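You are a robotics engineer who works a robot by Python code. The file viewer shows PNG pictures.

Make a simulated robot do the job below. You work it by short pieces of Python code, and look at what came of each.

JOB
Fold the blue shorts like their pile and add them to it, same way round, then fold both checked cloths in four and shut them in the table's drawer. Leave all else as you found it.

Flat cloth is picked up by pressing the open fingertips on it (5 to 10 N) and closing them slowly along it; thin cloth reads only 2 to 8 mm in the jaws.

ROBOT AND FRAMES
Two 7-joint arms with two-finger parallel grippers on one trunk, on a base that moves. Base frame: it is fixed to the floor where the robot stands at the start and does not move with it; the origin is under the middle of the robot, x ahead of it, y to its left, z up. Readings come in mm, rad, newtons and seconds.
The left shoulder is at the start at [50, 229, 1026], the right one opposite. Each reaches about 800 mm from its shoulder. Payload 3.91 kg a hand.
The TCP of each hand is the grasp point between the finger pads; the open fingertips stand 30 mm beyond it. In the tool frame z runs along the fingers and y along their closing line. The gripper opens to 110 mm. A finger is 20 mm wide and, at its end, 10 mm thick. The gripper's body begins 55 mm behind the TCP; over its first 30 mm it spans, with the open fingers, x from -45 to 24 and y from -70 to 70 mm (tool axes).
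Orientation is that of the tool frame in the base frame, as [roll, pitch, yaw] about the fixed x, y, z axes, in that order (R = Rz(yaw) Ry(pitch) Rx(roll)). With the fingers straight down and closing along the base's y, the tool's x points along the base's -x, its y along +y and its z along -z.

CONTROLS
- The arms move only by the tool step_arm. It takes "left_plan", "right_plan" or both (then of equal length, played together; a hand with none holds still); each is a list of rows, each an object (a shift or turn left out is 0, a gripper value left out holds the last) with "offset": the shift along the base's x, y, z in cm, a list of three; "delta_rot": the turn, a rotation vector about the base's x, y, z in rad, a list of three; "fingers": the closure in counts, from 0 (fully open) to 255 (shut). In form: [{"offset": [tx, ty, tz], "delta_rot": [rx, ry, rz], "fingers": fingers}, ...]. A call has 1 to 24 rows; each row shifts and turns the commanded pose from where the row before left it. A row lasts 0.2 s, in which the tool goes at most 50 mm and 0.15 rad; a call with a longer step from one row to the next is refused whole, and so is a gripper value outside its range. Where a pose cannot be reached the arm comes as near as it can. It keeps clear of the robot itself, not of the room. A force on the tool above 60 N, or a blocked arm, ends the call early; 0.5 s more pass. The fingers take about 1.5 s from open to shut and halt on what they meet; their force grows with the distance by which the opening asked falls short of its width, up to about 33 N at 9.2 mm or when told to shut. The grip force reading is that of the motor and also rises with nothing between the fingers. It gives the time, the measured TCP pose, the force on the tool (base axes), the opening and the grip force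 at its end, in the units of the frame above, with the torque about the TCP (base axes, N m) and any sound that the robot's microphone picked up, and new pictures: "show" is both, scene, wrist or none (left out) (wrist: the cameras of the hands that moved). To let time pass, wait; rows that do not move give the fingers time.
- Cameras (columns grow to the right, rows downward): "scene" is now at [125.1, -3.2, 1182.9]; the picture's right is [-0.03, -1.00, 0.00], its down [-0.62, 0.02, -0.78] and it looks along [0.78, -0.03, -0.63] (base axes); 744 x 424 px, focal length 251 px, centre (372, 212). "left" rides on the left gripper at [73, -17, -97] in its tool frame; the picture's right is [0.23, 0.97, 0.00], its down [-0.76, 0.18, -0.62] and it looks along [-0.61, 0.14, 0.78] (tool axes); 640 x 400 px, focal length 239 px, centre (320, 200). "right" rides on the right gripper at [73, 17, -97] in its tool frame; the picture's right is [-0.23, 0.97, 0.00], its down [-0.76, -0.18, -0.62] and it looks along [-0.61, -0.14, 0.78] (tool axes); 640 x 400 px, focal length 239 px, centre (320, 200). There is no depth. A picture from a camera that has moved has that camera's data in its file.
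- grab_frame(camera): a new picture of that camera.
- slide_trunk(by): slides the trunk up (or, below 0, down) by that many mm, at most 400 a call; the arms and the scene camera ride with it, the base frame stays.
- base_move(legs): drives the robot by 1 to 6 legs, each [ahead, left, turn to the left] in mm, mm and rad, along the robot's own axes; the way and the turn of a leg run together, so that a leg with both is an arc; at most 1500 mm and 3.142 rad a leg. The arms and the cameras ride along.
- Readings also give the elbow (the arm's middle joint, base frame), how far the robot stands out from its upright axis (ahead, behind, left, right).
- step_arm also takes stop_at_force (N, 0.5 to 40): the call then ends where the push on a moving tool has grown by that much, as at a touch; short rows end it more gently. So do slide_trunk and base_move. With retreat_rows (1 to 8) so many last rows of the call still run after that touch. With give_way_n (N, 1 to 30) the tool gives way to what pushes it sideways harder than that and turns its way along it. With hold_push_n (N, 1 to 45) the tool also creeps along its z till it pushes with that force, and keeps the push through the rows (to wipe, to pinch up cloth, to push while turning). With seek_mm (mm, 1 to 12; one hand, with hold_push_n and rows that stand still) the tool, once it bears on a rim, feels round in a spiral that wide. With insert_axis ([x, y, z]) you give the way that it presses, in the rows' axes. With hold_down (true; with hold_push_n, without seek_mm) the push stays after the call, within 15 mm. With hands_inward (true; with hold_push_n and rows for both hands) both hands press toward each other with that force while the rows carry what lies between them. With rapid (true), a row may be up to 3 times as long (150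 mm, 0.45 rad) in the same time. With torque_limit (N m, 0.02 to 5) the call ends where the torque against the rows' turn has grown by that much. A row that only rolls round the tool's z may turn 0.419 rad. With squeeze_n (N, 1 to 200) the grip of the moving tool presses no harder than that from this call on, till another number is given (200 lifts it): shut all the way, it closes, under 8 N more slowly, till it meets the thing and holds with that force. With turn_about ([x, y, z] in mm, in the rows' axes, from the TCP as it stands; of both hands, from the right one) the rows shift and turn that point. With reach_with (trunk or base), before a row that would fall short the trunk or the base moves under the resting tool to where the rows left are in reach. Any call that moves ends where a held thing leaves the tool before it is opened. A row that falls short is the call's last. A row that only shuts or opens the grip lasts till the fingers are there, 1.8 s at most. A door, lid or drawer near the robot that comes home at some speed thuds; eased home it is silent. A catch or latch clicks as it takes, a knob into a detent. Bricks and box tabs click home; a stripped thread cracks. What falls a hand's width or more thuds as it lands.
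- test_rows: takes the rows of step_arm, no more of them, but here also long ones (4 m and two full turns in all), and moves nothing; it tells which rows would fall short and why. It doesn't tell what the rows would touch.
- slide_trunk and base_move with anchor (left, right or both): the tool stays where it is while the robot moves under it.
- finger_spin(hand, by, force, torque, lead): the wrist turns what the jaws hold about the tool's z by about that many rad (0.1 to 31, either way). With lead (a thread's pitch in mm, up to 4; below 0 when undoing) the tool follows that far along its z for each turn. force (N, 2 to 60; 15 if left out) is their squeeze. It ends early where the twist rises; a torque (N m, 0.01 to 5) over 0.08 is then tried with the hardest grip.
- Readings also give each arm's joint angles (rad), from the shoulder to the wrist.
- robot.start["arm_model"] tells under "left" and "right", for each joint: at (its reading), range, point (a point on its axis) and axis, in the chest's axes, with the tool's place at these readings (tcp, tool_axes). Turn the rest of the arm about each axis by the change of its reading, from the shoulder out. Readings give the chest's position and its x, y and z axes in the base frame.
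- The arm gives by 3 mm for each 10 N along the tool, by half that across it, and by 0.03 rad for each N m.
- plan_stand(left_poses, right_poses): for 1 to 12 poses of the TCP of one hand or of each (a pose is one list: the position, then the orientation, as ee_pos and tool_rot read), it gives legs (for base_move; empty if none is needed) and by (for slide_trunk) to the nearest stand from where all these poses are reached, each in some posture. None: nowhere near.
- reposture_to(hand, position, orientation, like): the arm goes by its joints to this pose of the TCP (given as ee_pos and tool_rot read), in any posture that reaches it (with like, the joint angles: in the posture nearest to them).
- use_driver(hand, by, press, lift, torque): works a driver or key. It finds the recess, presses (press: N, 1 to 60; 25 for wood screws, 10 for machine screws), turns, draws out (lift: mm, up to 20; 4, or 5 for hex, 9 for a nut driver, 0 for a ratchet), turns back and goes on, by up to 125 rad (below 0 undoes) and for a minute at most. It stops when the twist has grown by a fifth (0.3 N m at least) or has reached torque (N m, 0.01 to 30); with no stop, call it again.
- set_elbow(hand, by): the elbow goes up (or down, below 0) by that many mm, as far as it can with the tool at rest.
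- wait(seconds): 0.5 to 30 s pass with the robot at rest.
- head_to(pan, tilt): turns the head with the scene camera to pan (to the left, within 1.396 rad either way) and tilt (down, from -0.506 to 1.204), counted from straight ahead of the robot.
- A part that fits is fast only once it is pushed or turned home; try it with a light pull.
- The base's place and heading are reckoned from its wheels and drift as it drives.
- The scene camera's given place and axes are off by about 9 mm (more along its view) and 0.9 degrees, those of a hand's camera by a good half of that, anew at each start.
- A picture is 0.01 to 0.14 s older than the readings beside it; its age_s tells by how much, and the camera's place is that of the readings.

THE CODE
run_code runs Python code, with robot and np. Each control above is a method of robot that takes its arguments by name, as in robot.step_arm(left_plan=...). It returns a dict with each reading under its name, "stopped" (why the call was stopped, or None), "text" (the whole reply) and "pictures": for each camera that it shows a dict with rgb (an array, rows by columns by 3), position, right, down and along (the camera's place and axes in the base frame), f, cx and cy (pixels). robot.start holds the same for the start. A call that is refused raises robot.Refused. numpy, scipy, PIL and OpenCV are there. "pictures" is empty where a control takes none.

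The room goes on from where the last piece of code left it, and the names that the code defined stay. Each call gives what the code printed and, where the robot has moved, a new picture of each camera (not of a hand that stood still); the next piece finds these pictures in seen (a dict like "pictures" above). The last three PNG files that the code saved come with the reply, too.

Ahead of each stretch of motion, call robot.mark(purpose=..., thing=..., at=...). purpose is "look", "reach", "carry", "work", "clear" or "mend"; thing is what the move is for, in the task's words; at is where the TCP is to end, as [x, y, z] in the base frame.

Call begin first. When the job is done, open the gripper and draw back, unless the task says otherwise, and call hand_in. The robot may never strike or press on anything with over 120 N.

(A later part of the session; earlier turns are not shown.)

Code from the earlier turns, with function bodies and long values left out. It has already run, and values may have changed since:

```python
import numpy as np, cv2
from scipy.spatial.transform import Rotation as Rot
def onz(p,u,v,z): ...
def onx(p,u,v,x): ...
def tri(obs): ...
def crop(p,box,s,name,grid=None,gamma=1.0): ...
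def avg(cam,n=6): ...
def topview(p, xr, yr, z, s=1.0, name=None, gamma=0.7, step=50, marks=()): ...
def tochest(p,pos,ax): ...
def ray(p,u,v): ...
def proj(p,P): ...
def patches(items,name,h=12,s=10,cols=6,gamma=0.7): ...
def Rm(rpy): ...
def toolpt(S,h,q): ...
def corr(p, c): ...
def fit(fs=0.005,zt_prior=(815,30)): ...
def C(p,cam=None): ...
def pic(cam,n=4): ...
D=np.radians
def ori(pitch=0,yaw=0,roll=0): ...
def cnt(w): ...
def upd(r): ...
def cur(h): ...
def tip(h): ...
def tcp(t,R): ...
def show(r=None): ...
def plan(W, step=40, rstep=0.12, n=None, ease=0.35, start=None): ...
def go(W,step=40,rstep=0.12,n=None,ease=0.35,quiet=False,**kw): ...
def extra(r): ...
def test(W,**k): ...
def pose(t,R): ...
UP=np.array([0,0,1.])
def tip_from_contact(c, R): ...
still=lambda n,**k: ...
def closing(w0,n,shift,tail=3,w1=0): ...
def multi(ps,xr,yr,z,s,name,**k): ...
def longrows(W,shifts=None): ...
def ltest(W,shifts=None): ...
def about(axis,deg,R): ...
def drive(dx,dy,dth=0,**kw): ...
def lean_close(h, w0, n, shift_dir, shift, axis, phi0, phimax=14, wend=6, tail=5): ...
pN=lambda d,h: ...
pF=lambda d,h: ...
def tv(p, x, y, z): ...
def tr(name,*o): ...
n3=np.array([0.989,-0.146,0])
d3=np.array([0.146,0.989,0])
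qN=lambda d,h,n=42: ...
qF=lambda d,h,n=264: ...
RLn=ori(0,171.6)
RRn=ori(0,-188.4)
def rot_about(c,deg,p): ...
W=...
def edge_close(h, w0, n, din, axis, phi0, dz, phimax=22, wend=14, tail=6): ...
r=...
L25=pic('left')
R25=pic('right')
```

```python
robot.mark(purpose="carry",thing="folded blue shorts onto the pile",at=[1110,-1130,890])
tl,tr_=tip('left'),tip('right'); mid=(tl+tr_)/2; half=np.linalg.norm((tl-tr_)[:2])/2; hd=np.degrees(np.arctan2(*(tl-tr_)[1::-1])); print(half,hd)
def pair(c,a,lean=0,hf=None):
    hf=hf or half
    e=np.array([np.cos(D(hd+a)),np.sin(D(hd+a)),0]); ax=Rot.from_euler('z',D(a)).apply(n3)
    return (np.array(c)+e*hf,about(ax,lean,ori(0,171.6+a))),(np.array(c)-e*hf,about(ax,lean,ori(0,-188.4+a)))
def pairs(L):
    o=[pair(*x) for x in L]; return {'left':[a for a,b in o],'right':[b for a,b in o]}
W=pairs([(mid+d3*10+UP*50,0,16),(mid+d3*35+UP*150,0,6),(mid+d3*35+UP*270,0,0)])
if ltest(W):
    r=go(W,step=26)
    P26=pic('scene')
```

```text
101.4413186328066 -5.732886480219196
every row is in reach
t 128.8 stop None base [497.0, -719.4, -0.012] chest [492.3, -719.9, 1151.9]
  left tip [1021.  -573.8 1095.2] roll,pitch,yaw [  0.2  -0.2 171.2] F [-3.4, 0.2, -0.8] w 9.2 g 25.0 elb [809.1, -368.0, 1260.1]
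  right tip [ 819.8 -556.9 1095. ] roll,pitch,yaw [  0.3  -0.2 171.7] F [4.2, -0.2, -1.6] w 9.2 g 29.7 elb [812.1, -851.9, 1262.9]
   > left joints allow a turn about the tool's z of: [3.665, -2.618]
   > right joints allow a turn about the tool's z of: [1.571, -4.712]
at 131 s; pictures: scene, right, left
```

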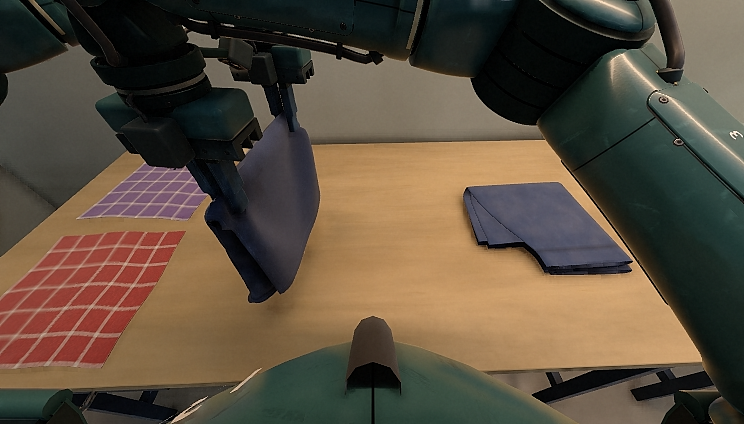

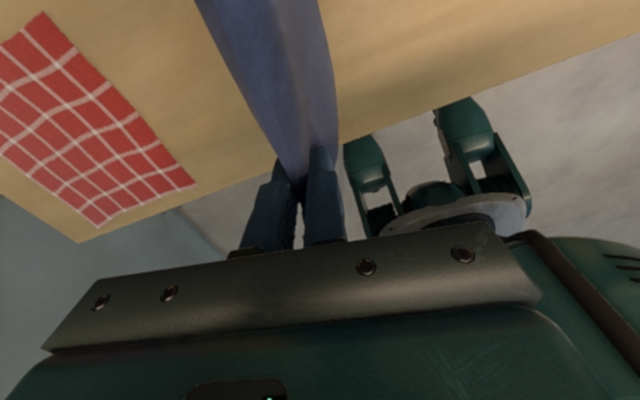

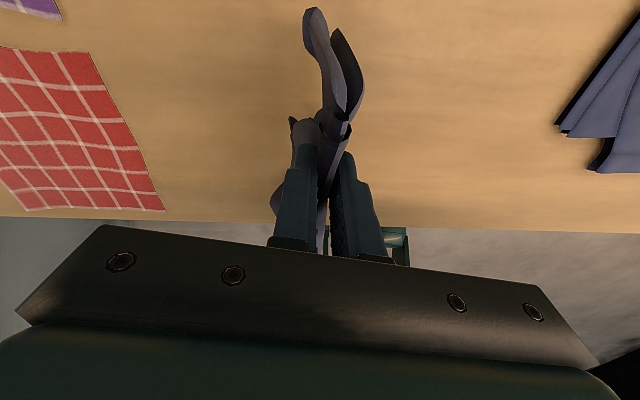

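```python
W=pairs([([905,-610,1105],33,0,99.5),([880,-670,1108],68,0,99.5),([850,-720,1108],101.4,0,99.5)])
if ltest(W):
    r=go(W,step=30,rstep=0.11,ease=0.3)
    drive(20,-405)
    P27=pic('scene');L27=pic('left');R27=pic('right')
    topview(P27,(800,1250),(-1400,-880),843,2.2,'a.png',gamma=0.5)
```

```text
every row is in reach
t 136.5 stop None base [497.0, -719.4, -0.012] chest [492.5, -719.9, 1153.0]
  left tip [ 842.  -621.7 1106.4] roll,pitch,yaw [  0.1   0.3 -86.6] F [0.3, -0.4, -0.3] w 8.5 g 22.8 elb [751.1, -335.9, 1326.9]
  right tip [ 859.4 -818.3 1106.3] roll,pitch,yaw [  0.    0.4 -87.2] F [0.6, 0.4, -1.3] w 7.8 g 25.6 elb [790.0, -1103.2, 1253.8]
   > left joints allow a turn about the tool's z of: [6.109, -0.524]
   > right joints allow a turn about the tool's z of: [3.84, -2.793]
t 141.1 stop None base [514.6, -1118.4, -0.009] chest [515.4, -1118.9, 1152.7]
  left tip [  864.5 -1019.3  1107. ] roll,pitch,yaw [  0.1   0.2 -86.6] F [0.7, -0.7, -1.0] w 8.5 g 22.7 elb [772.9, -733.9, 1326.9]
  right tip [  882.5 -1216.5  1106.9] roll,pitch,yaw [  0.    0.3 -87.2] F [0.5, 0.5, -1.4] w 7.8 g 26.1 elb [813.0, -1501.0, 1254.0]
at 142 s; pictures: scene, right, left, a.png
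```

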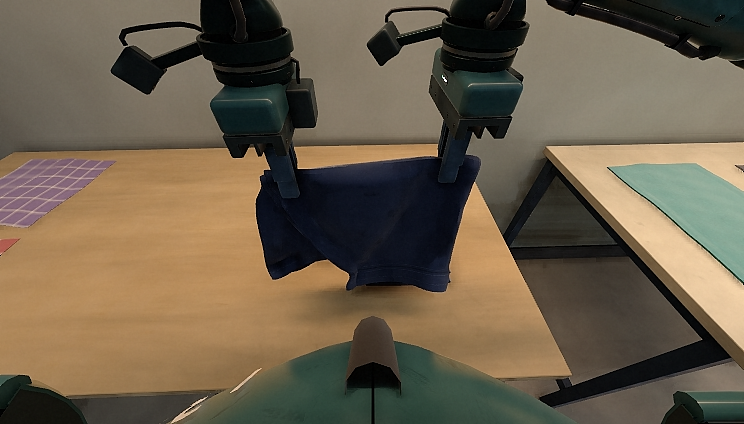

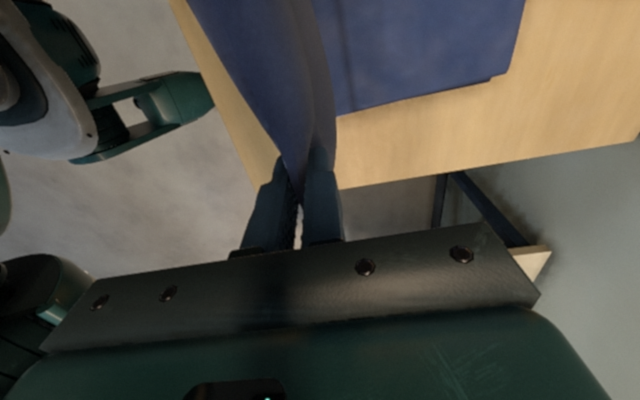

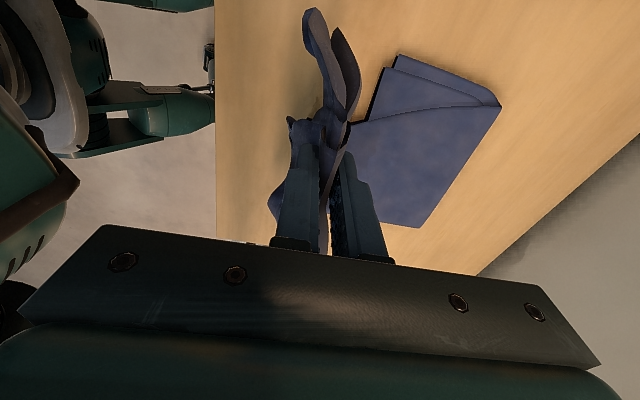

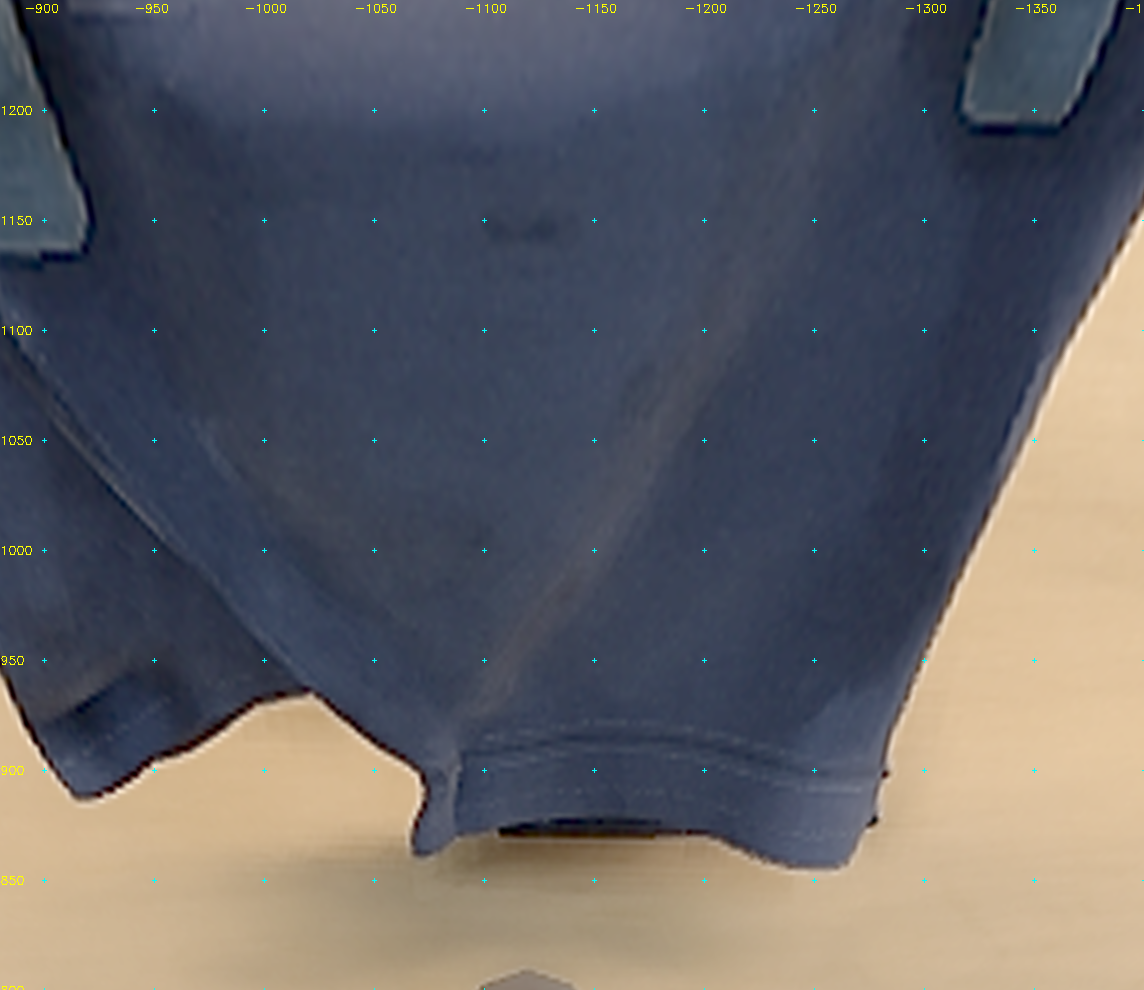

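```python
print('L far-left',onz(L27,502,107,843),'far-right',onz(L27,420,228,843),'hem corner',onz(L27,399,54,830))
print('R far-right',onz(R27,507,72,843),'right edge',onz(R27,338,114,843))
print('waist ends', onz(P27,444,292,843))
for uv in((443,291),(349,290),(274,279)):
    print(uv,onx(P27,*uv,870))
print(onx(P27,480,157,885),onx(P27,260,175,865))
multi([L27,R27],(850,1250),(-1350,-900),843,1.6,'a.png',gamma=0.5)
```

```text
L far-left [1154.6 -991.4  843. ] far-right [ 1173.2 -1266.2   843. ] hem corner [ 968.6 -972.1  830. ]
R far-right [ 1159.7 -1269.2   843. ] right edge [  909.1 -1286.8   843. ]
waist ends [  853.7 -1262.    843. ]
(443, 291) [  870.  -1269.    814.6]
(349, 290) [  870.  -1072.    824.1]
(274, 279) [ 870.  -930.3  872.5]
[  885.  -1254.2  1134.8] [ 865.  -986.8 1126. ]
at 142 s; pictures: a.png
```

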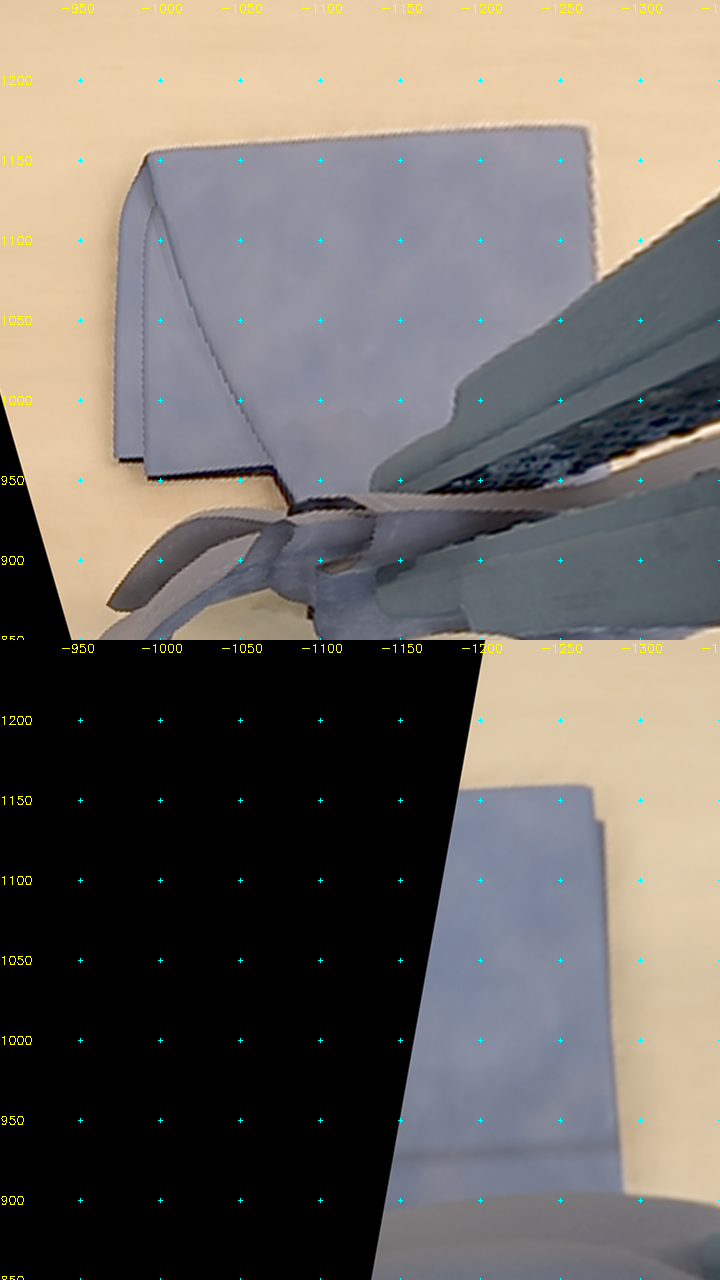

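```python
for ln in (18,14,10,5,0):
    W=pairs([([888,-1128,1072],101,0,99.5),([945,-1129,1003],100.6,2,99.5),([1032,-1129,925],100.2,ln*.6,99.5),([1095,-1128,881],100,ln,99.5),([1114,-1128,868],100,ln,99.5)])
    if ltest(W): break
print(ln,W['left'][-1][0],W['right'][-1][0],W['left'][-1][1][:,2])
r=go(W,step=22,ease=0.3)
P28=pic('scene');L28=pic('left');R28=pic('right')
topview(P28,(800,1250),(-1400,-880),850,2.2,'a.png',gamma=0.5)
```

```text
left hand would fall short: row 5 (row 5: the arm is stretched; short by 18.0 mm and 0.0 rad; no clear posture reaches the last pose from here; it does with the base 100.0 mm ahead and 0.0 to the left; it does with the tool turned by [0.017, -0.524, 0.0] rad about the base axes; with reach_with the robot looks for a place from which the rows are in reach)
right hand would fall short: row 4, 5 (row 4: the arm is stretched; short by 10.0 mm and 0.017 rad; no clear posture reaches the last pose from here; it does with the base 100.0 mm ahead and 0.0 to the left; it does with the tool turned by [0.367, -0.367, -0.122] rad about the base axes; with reach_with the robot looks for a place from which the rows are in reach)
right hand would fall short: row 5 (row 5: the arm is stretched; short by 19.0 mm and 0.0 rad; no clear posture reaches the last pose from here; it does with the base 100.0 mm ahead and 0.0 to the left; it does with the tool turned by [0.367, -0.367, -0.087] rad about the base axes; with reach_with the robot looks for a place from which the rows are in reach)
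every row is in reach
10 [ 1106.6 -1028.8   868. ] [ 1121.4 -1227.2   868. ] [-0.2 -0.  -1. ]
t 146.8 stop None base [514.6, -1118.5, -0.009] chest [514.6, -1118.7, 1160.3]
  left tip [ 1105.7 -1029.5   869.8] roll,pitch,yaw [-10.    0.  -88.4] F [-2.2, -0.1, 4.6] w 8.7 g 23.8 elb [877.9, -901.9, 1146.1]
  right tip [ 1117.9 -1227.1   868.7] roll,pitch,yaw [ -9.8   0.1 -88.3] F [0.5, 0.0, 0.8] w 7.8 g 25.9 elb [860.0, -1272.1, 1118.0]
   > left joints allow a turn about the tool's z of: [5.061, -0.873]
   > right joints allow a turn about the tool's z of: [0.0, 0.0]
at 150 s; pictures: scene, right, left, a.png
```

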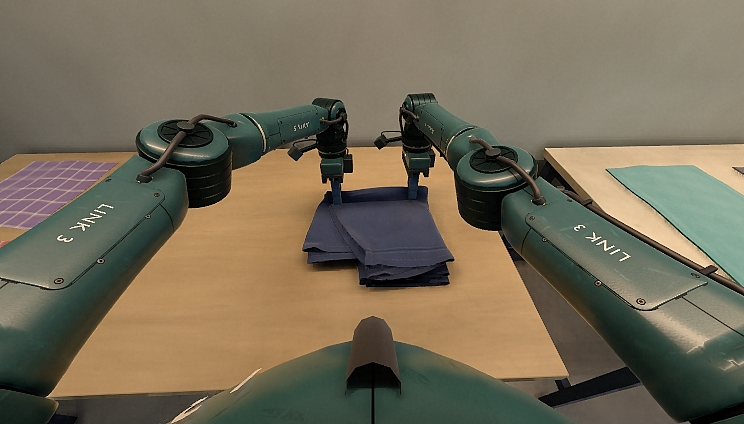

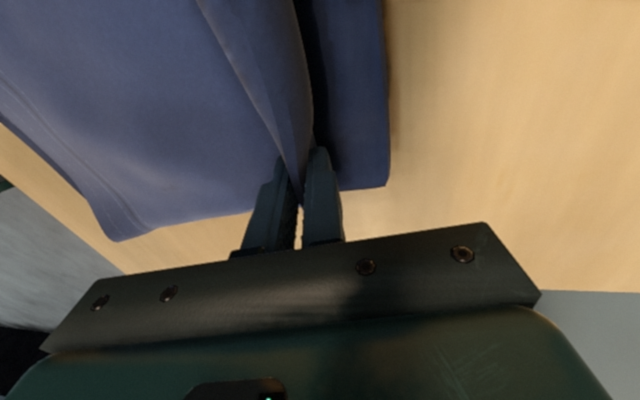

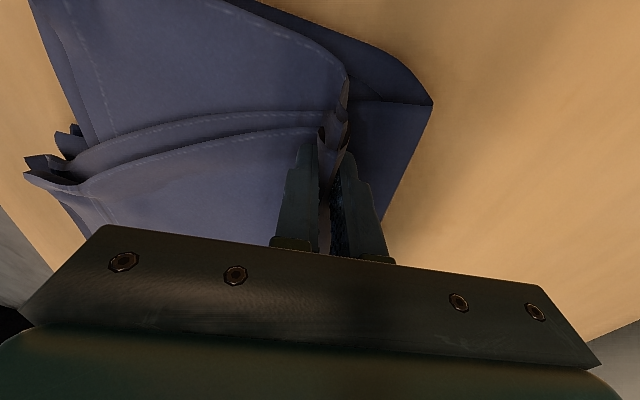

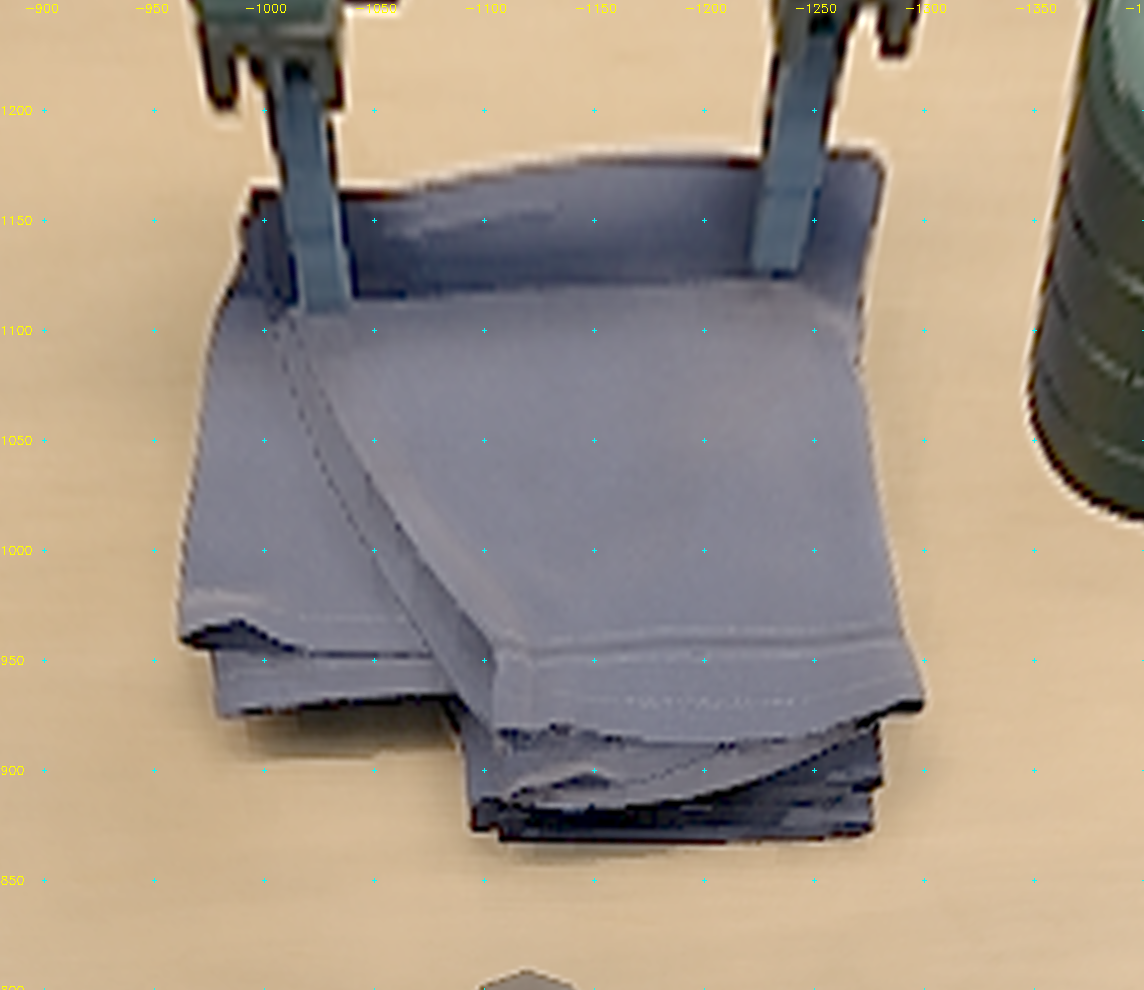

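```python
robot.mark(purpose="work",thing="folded blue shorts: let go and lay the folded edge flat",at=[1165,-1130,900])
oL=lambda ln:about([0.028,-1,0],-ln,ori(0,271.6)); oR=lambda ln:about([0.028,-1,0],-ln,ori(0,-88.4))
print(oL(10)[:,2],cur('left')[1][:,2])
W={'left':[([1113,-1029,872],oL(6),24),([1133,-1029,874],oL(-2),64)],'right':[([1125,-1227,871],oR(6),24),([1145,-1227,872],oR(-2),64)]}
if ltest(W):
    r=go(W,n=6,ease=0)
    P29=pic('scene');L29=pic('left');R29=pic('right')
    topview(P29,(800,1250),(-1400,-880),855,2.2,'a.png',gamma=0.5)
```

```text
[-0.2 -0.  -1. ] [-0.2 -0.  -1. ]
every row is in reach
t 152.2 stop None base [514.6, -1118.5, -0.009] chest [515.2, -1118.9, 1160.0]
  left tip [ 1133.4 -1028.    872.2] roll,pitch,yaw [  2.   -0.1 -88.5] F [0.0, -0.2, 0.4] w 63.9 g 0.0 elb [878.0, -873.1, 1164.9]
  right tip [ 1147.4 -1227.4   870.1] roll,pitch,yaw [  1.7  -0.2 -88.6] F [0.4, 0.3, 0.0] w 63.9 g 0.0 elb [873.0, -1350.1, 1148.0]
   > left joints allow a turn about the tool's z of: [5.236, -0.698]
   > right joints allow a turn about the tool's z of: [4.189, -1.92]
at 152 s; pictures: scene, right, left, a.png
```

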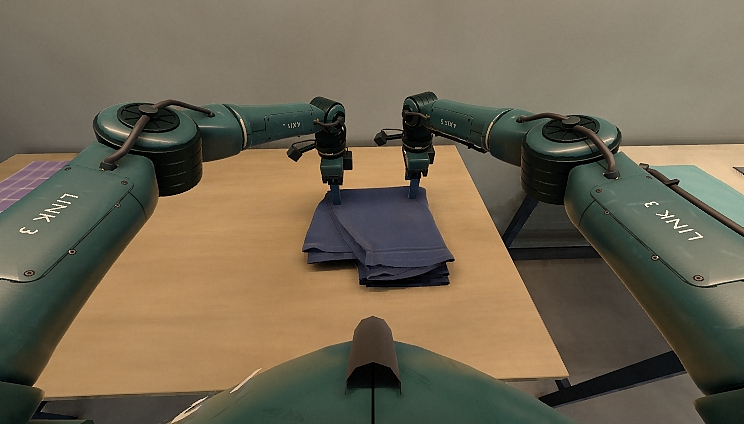

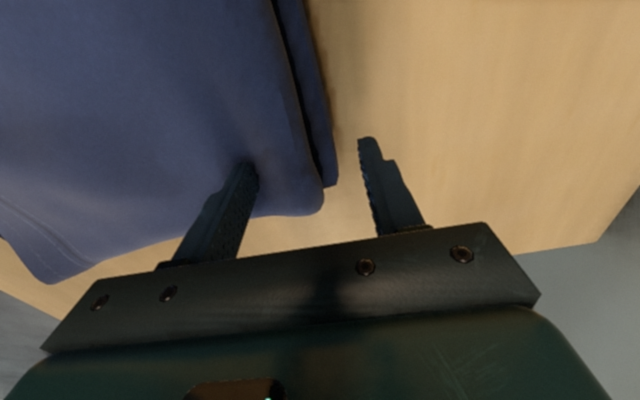

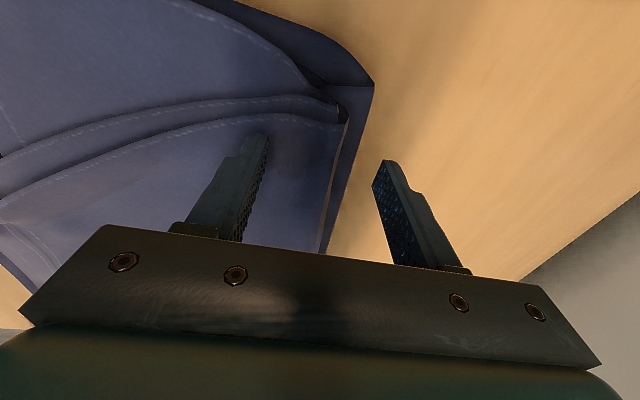

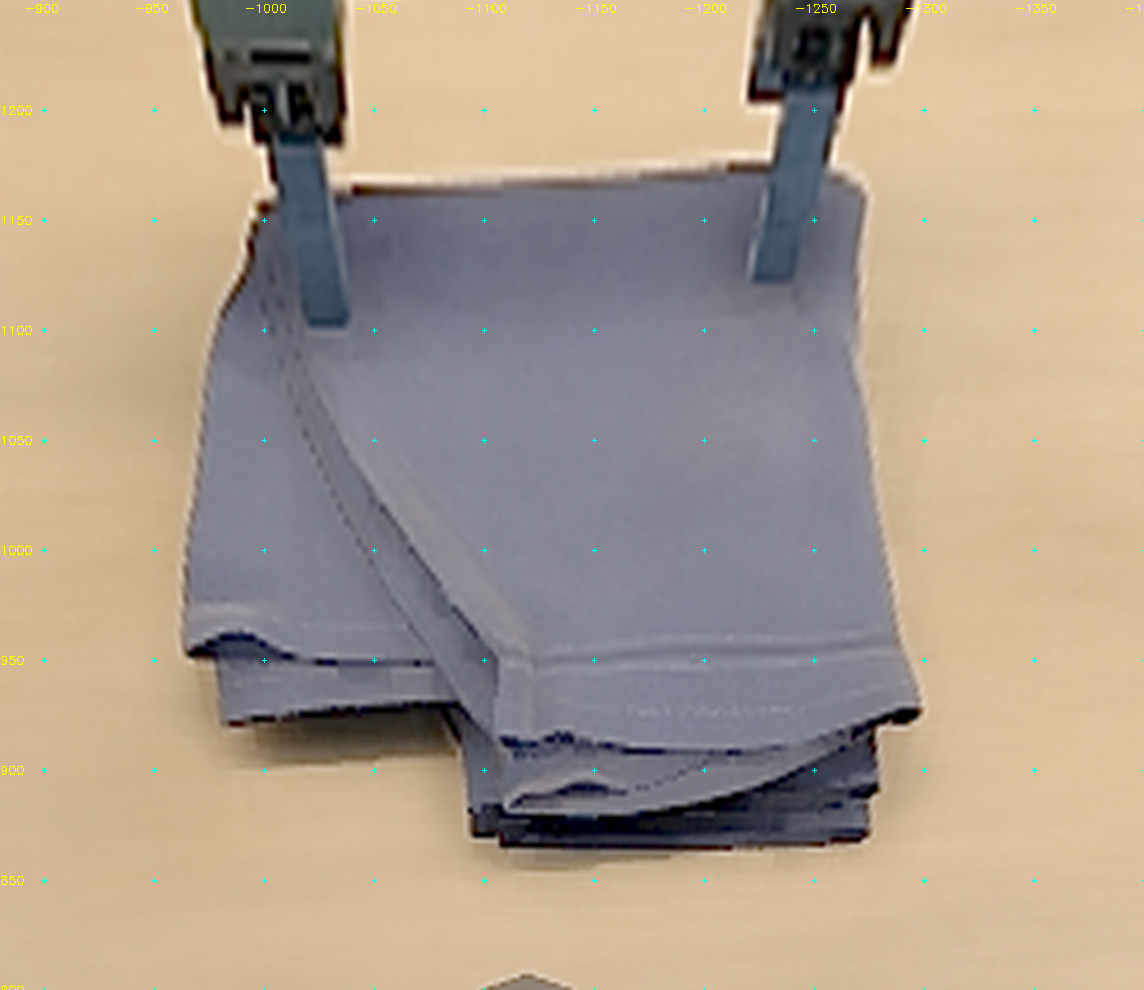

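```python
W={'left':[([1152,-1028,868],oL(-8),70),([1176,-1028,868],oL(-14),76),([1178,-1028,905],oL(-14),76)],'right':[([1166,-1227,866],oR(-8),70),([1190,-1227,866],oR(-14),76),([1192,-1227,903],oR(-14),76)]}
W2={'left':[([1080,-960,970],ori(0,230),55),([940,-870,985],ori(0,180),38)],'right':[([1090,-1300,970],ori(0,-45),55),([940,-1380,985],ori(0,0),38)]}
if ltest({h:W[h]+W2[h] for h in W}):
    r=go(W,step=14,ease=0.2,quiet=True)
    robot.mark(purpose="clear",thing="blue shorts on the pile",at=[940,-870,1015])
    r=go(W2,step=40,rstep=0.14,ease=0.2)
    P30=pic('scene')
    topview(P30,(800,1250),(-1400,-880),858,2.2,'a.png',gamma=0.5)
    crop(P30,(280,170,480,300),6,'b.png',None,0.5)
```

```text
every row is in reach
   > left joints allow a turn about the tool's z of: [5.236, -0.698]
   > right joints allow a turn about the tool's z of: [4.014, -1.92]
t 157.5 stop None base [514.6, -1118.5, -0.009] chest [515.3, -1118.8, 1160.1]
  left tip [ 939.8 -869.9  985. ] roll,pitch,yaw [  0.2  -0.1 179.9] F [0.3, -0.3, 0.5] w 37.0 g 0.1 elb [743.2, -642.8, 1228.7]
  right tip [  939.6 -1379.7   985.2] roll,pitch,yaw [-0.1 -0.3 -0.1] F [0.6, -0.2, 0.2] w 37.0 g 0.0 elb [734.9, -1600.0, 1221.2]
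   > left joints allow a turn about the tool's z of: [3.84, -2.094]
   > right joints allow a turn about the tool's z of: [5.411, -0.698]
at 158 s; pictures: scene, right, left, a.png, b.png
```

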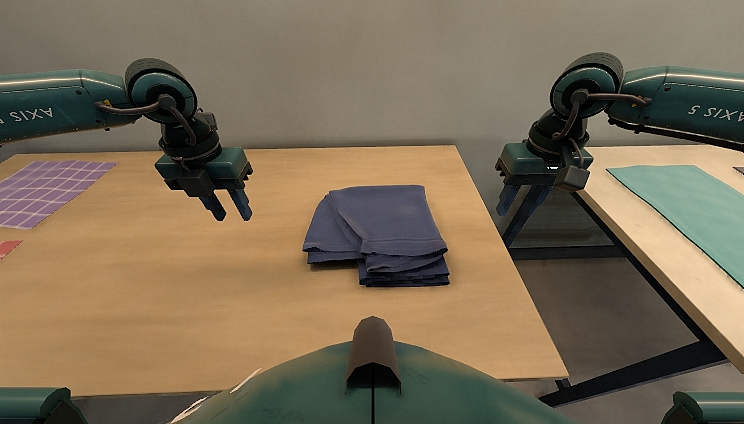

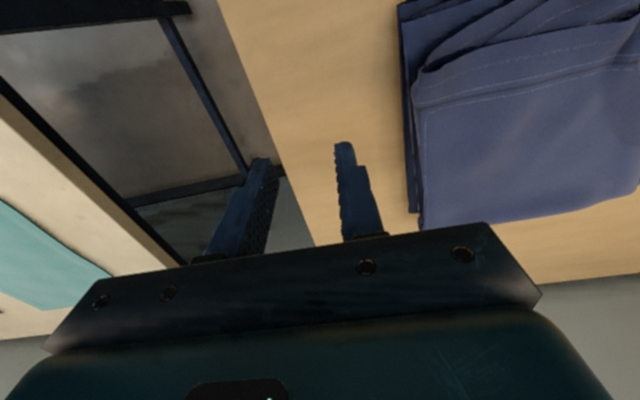

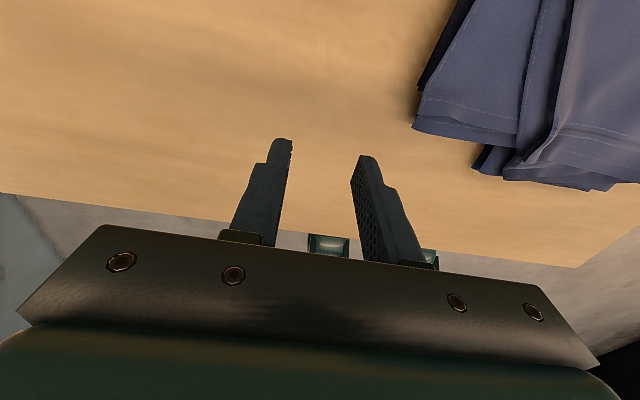

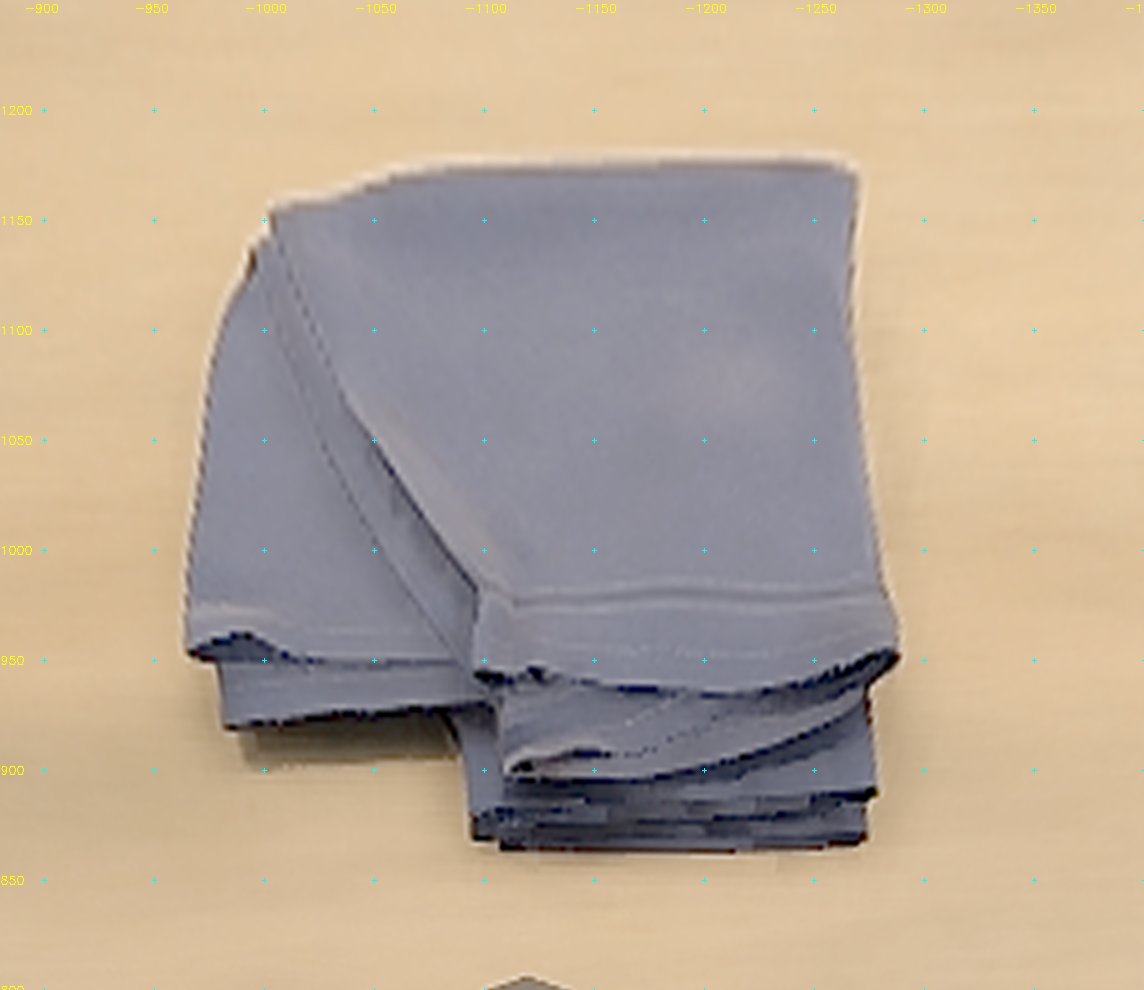

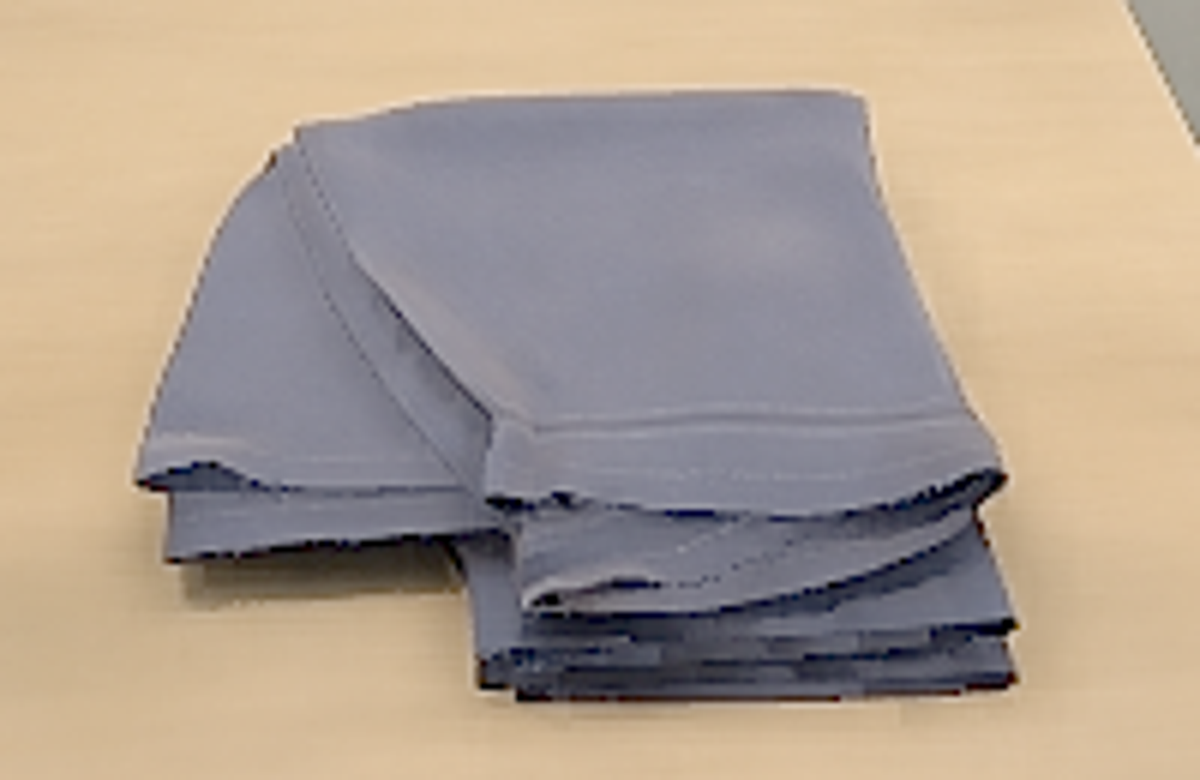

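```python
L30=pic('left');R30=pic('right')
multi([L30,R30],(850,1200),(-1330,-930),858,2.2,'a.png',gamma=0.5)
crop(R30,(380,0,640,240),4,'b.png',20,0.5); crop(L30,(400,0,640,220),4,'c.png',20,0.5)
```

```text
at 158 s; pictures: a.png, b.png, c.png
```

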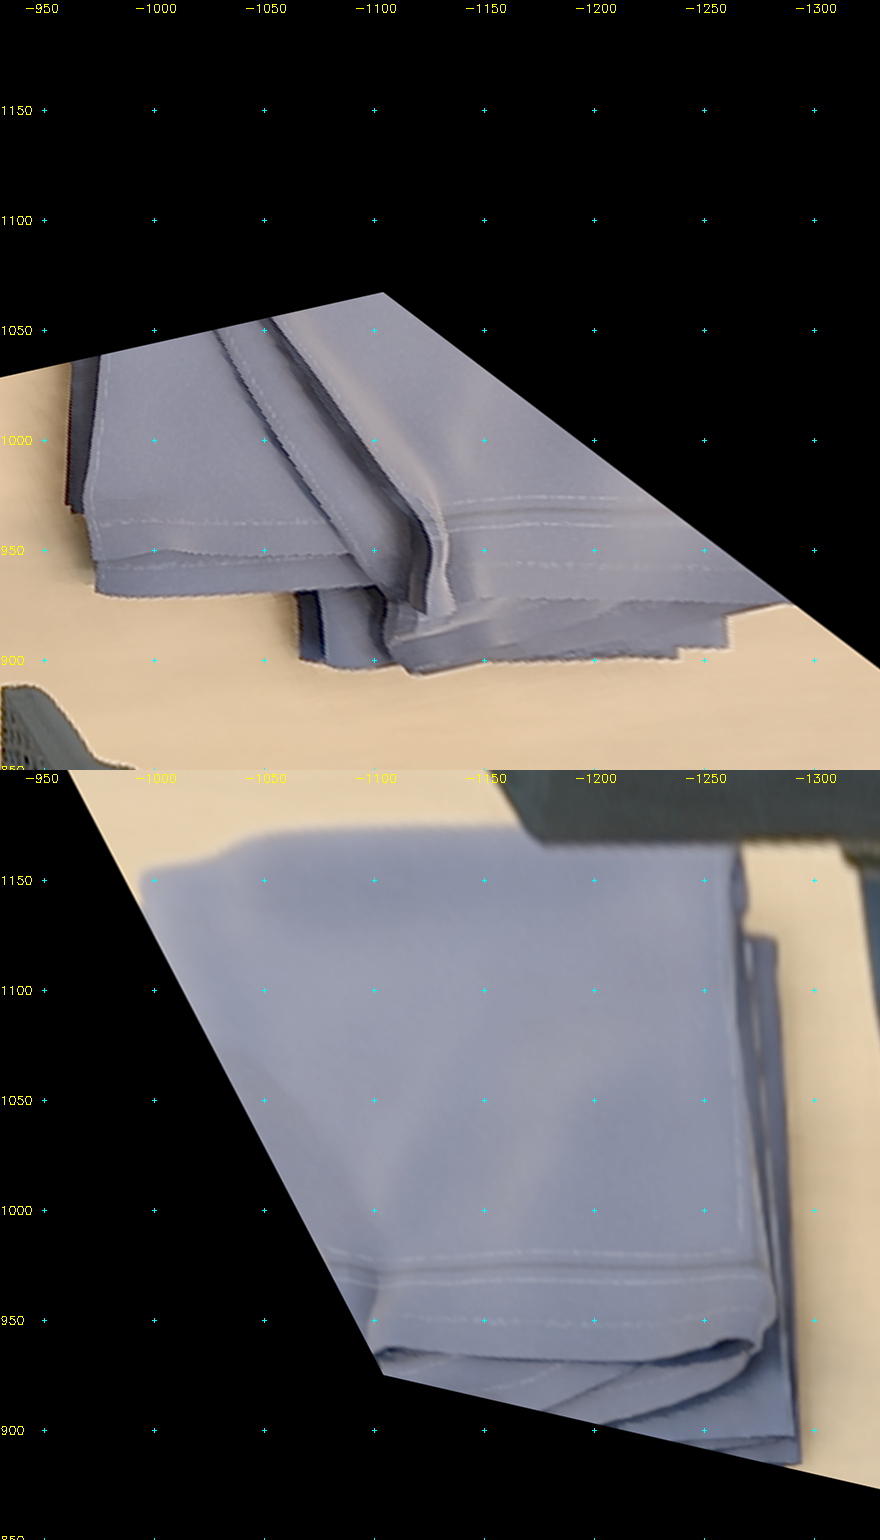

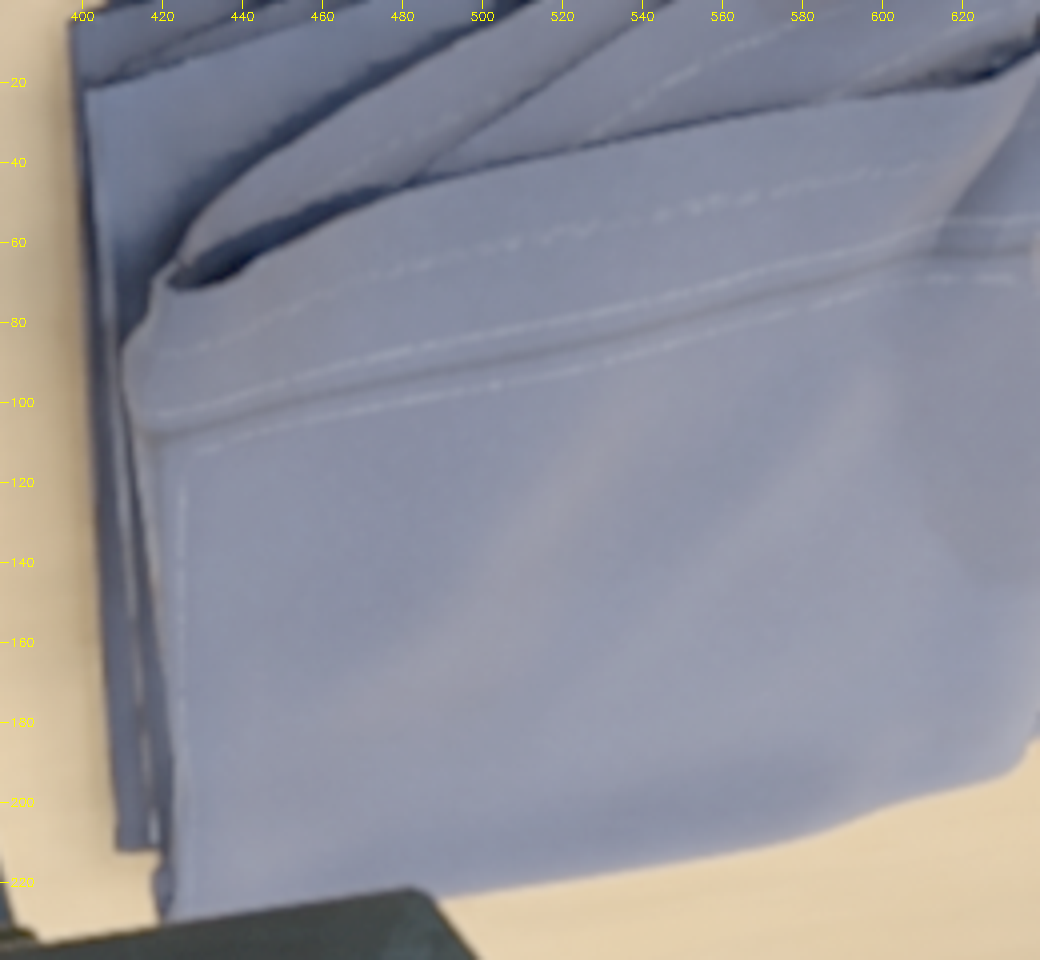

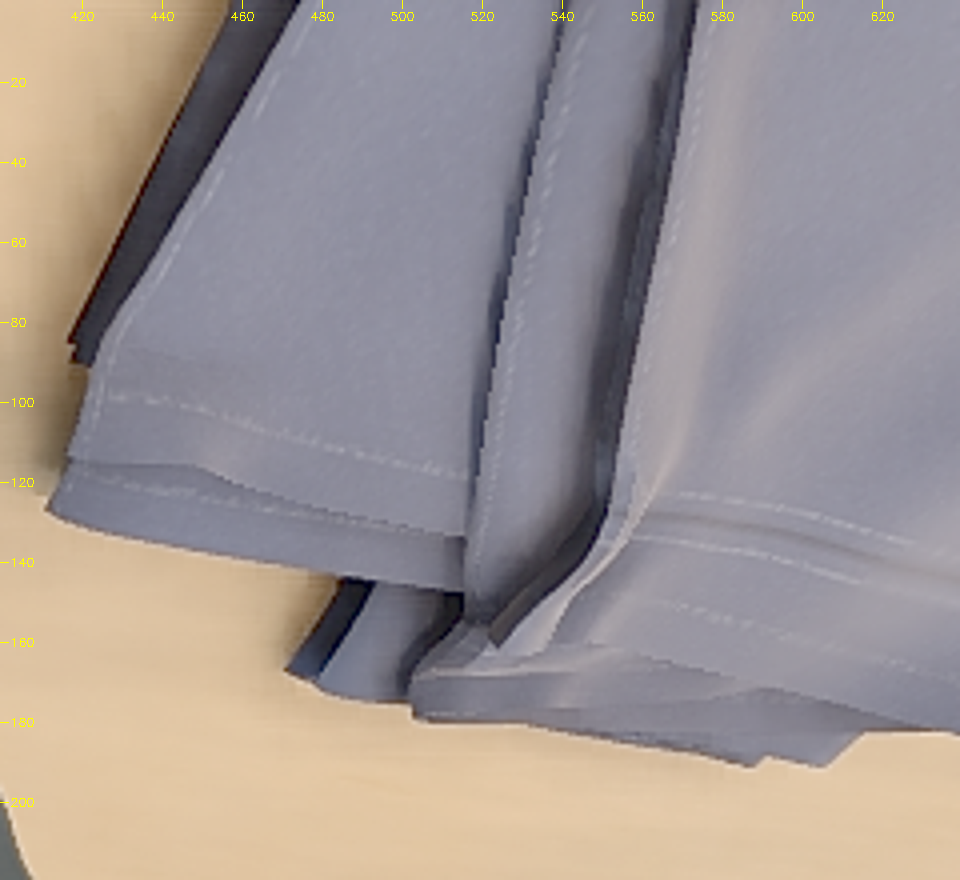

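```python
robot.mark(purpose="mend",thing="blue shorts: even up the waistband with the pile",at=[925,-1190,890])
Rw=ori(0,3)
r=go({'right':[([955,-1240,925],Rw,100),([958,-1190,885],Rw,108),([958,-1190,866],Rw,108)]},step=30,quiet=True)
r=upd(robot.step_arm(right_plan=still(6),hold_push_n=2.5,insert_axis=[0,0,-1])); show()
r=upd(robot.step_arm(right_plan=[dict(offset=[-0.55,-0.03,0]) for i in range(6)],hold_push_n=2.5,insert_axis=[0,0,-1])); show()
P31=pic('scene');R31=pic('right')
multi([P31,R31],(850,1200),(-1330,-930),858,2.2,'a.png',gamma=0.5)
```

```text
> right joints allow a turn about the tool's z of: [4.887, -1.047]
t 161.4 stop None base [514.6, -1118.5, -0.009] chest [515.1, -1118.7, 1160.2]
  left tip [ 939.8 -869.9  984.8] roll,pitch,yaw [  0.2  -0.2 180. ] F [0.0, -0.3, 0.3] w 37.0 g 0.0 elb [743.2, -642.8, 1228.7]
  right tip [  957.9 -1190.    863.2] roll,pitch,yaw [-0.2  0.5  2.9] F [0.4, 0.2, 1.7] w 107.9 g 0.1 elb [853.9, -1454.0, 1179.1]
t 163.0 stop None base [514.6, -1118.5, -0.009] chest [515.1, -1118.7, 1160.2]
  left tip [ 939.9 -869.9  984.8] roll,pitch,yaw [  0.2  -0.2 180. ] F [0.0, -0.4, 0.3] w 37.0 g 0.1 elb [743.2, -642.8, 1228.7]
  right tip [  925.1 -1192.3   861.7] roll,pitch,yaw [-0.2  0.4  2.9] F [1.3, 0.4, 1.5] w 107.9 g 0.0 elb [849.8, -1464.8, 1180.8]
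at 163 s; pictures: scene, right, a.png
```

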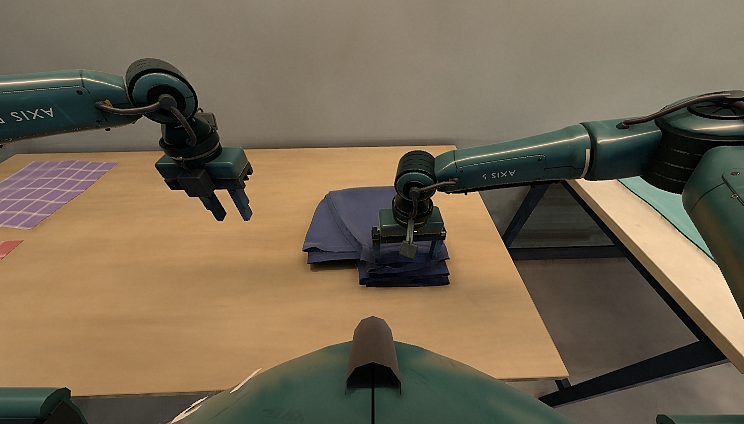

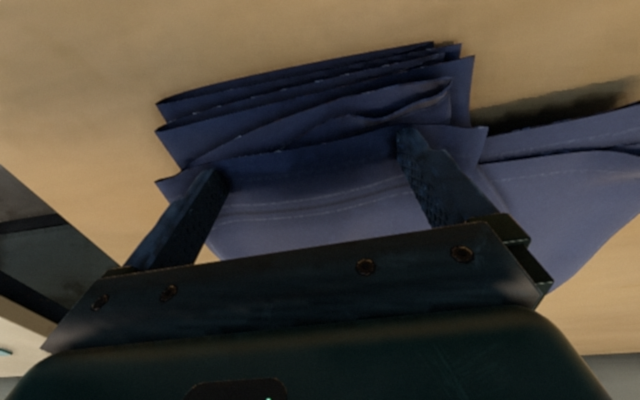

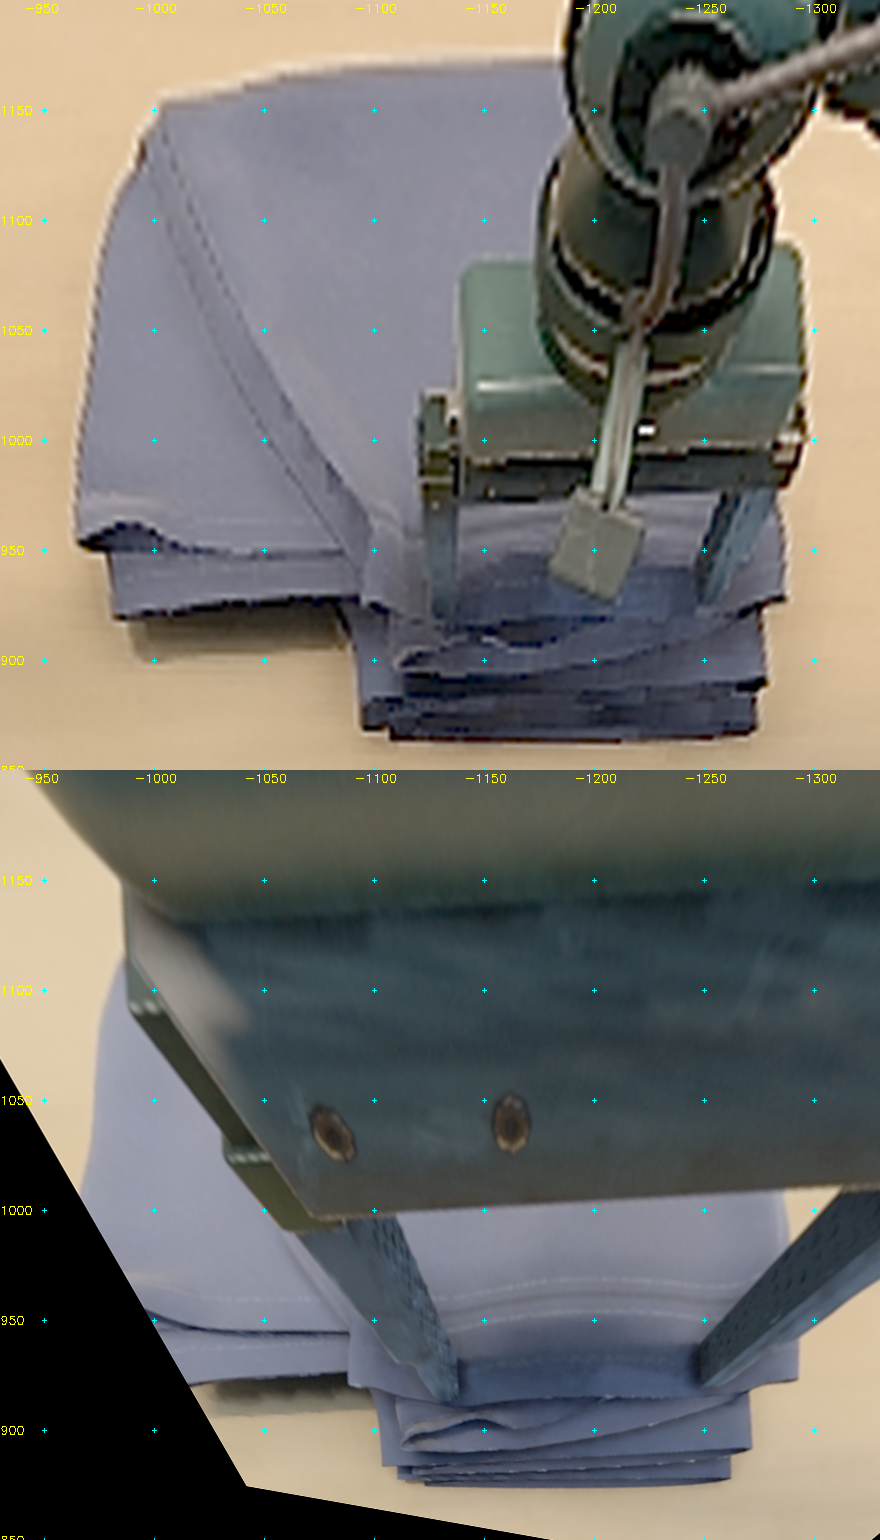

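```python
robot.mark(purpose="clear",thing="blue shorts on the pile",at=[930,-1370,1015])
r=go({'right':[([925,-1193,905],Rw,108),([930,-1280,965],ori(0,0),70),([930,-1370,985],ori(0,0),38)]},step=35)
P32=pic('scene')
topview(P32,(800,1250),(-1400,-880),858,2.2,'a.png',gamma=0.5)
robot.mark(purpose="reach",thing="red checked cloth",at=[720,-110,850])
drive(320-514.6,-125+1118.5)
P33=pic('scene');L33=pic('left');R33=pic('right')
topview(P33,(650,1450),(-450,200),819,1.5,'b.png',gamma=0.8)
```

```text
t 165.2 stop None base [514.6, -1118.5, -0.009] chest [515.2, -1118.9, 1161.3]
  left tip [ 939.8 -870.   984.8] roll,pitch,yaw [  0.2  -0.2 180. ] F [0.2, 0.1, 0.7] w 37.0 g 0.0 elb [743.0, -643.1, 1230.2]
  right tip [  929.8 -1370.    984.9] roll,pitch,yaw [ 0.1 -0.3  0.2] F [0.1, 0.2, 0.2] w 37.7 g 0.0 elb [735.0, -1600.1, 1219.9]
   > right joints allow a turn about the tool's z of: [5.236, -0.698]
t 174.3 stop None base [316.6, -119.8, -0.019] chest [318.4, -119.1, 1161.3]
  left tip [745.2 125.9 984.6] roll,pitch,yaw [  0.2  -0.2 179.6] F [0.7, -0.1, 0.6] w 37.0 g 0.1 elb [551.1, 353.7, 1230.1]
  right tip [ 731.  -373.1  984.9] roll,pitch,yaw [-0.1 -0.3 -0.3] F [0.5, 0.4, 0.2] w 37.7 g 0.0 elb [535.1, -601.9, 1220.0]
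at 174 s; pictures: scene, right, left, a.png, b.png
```

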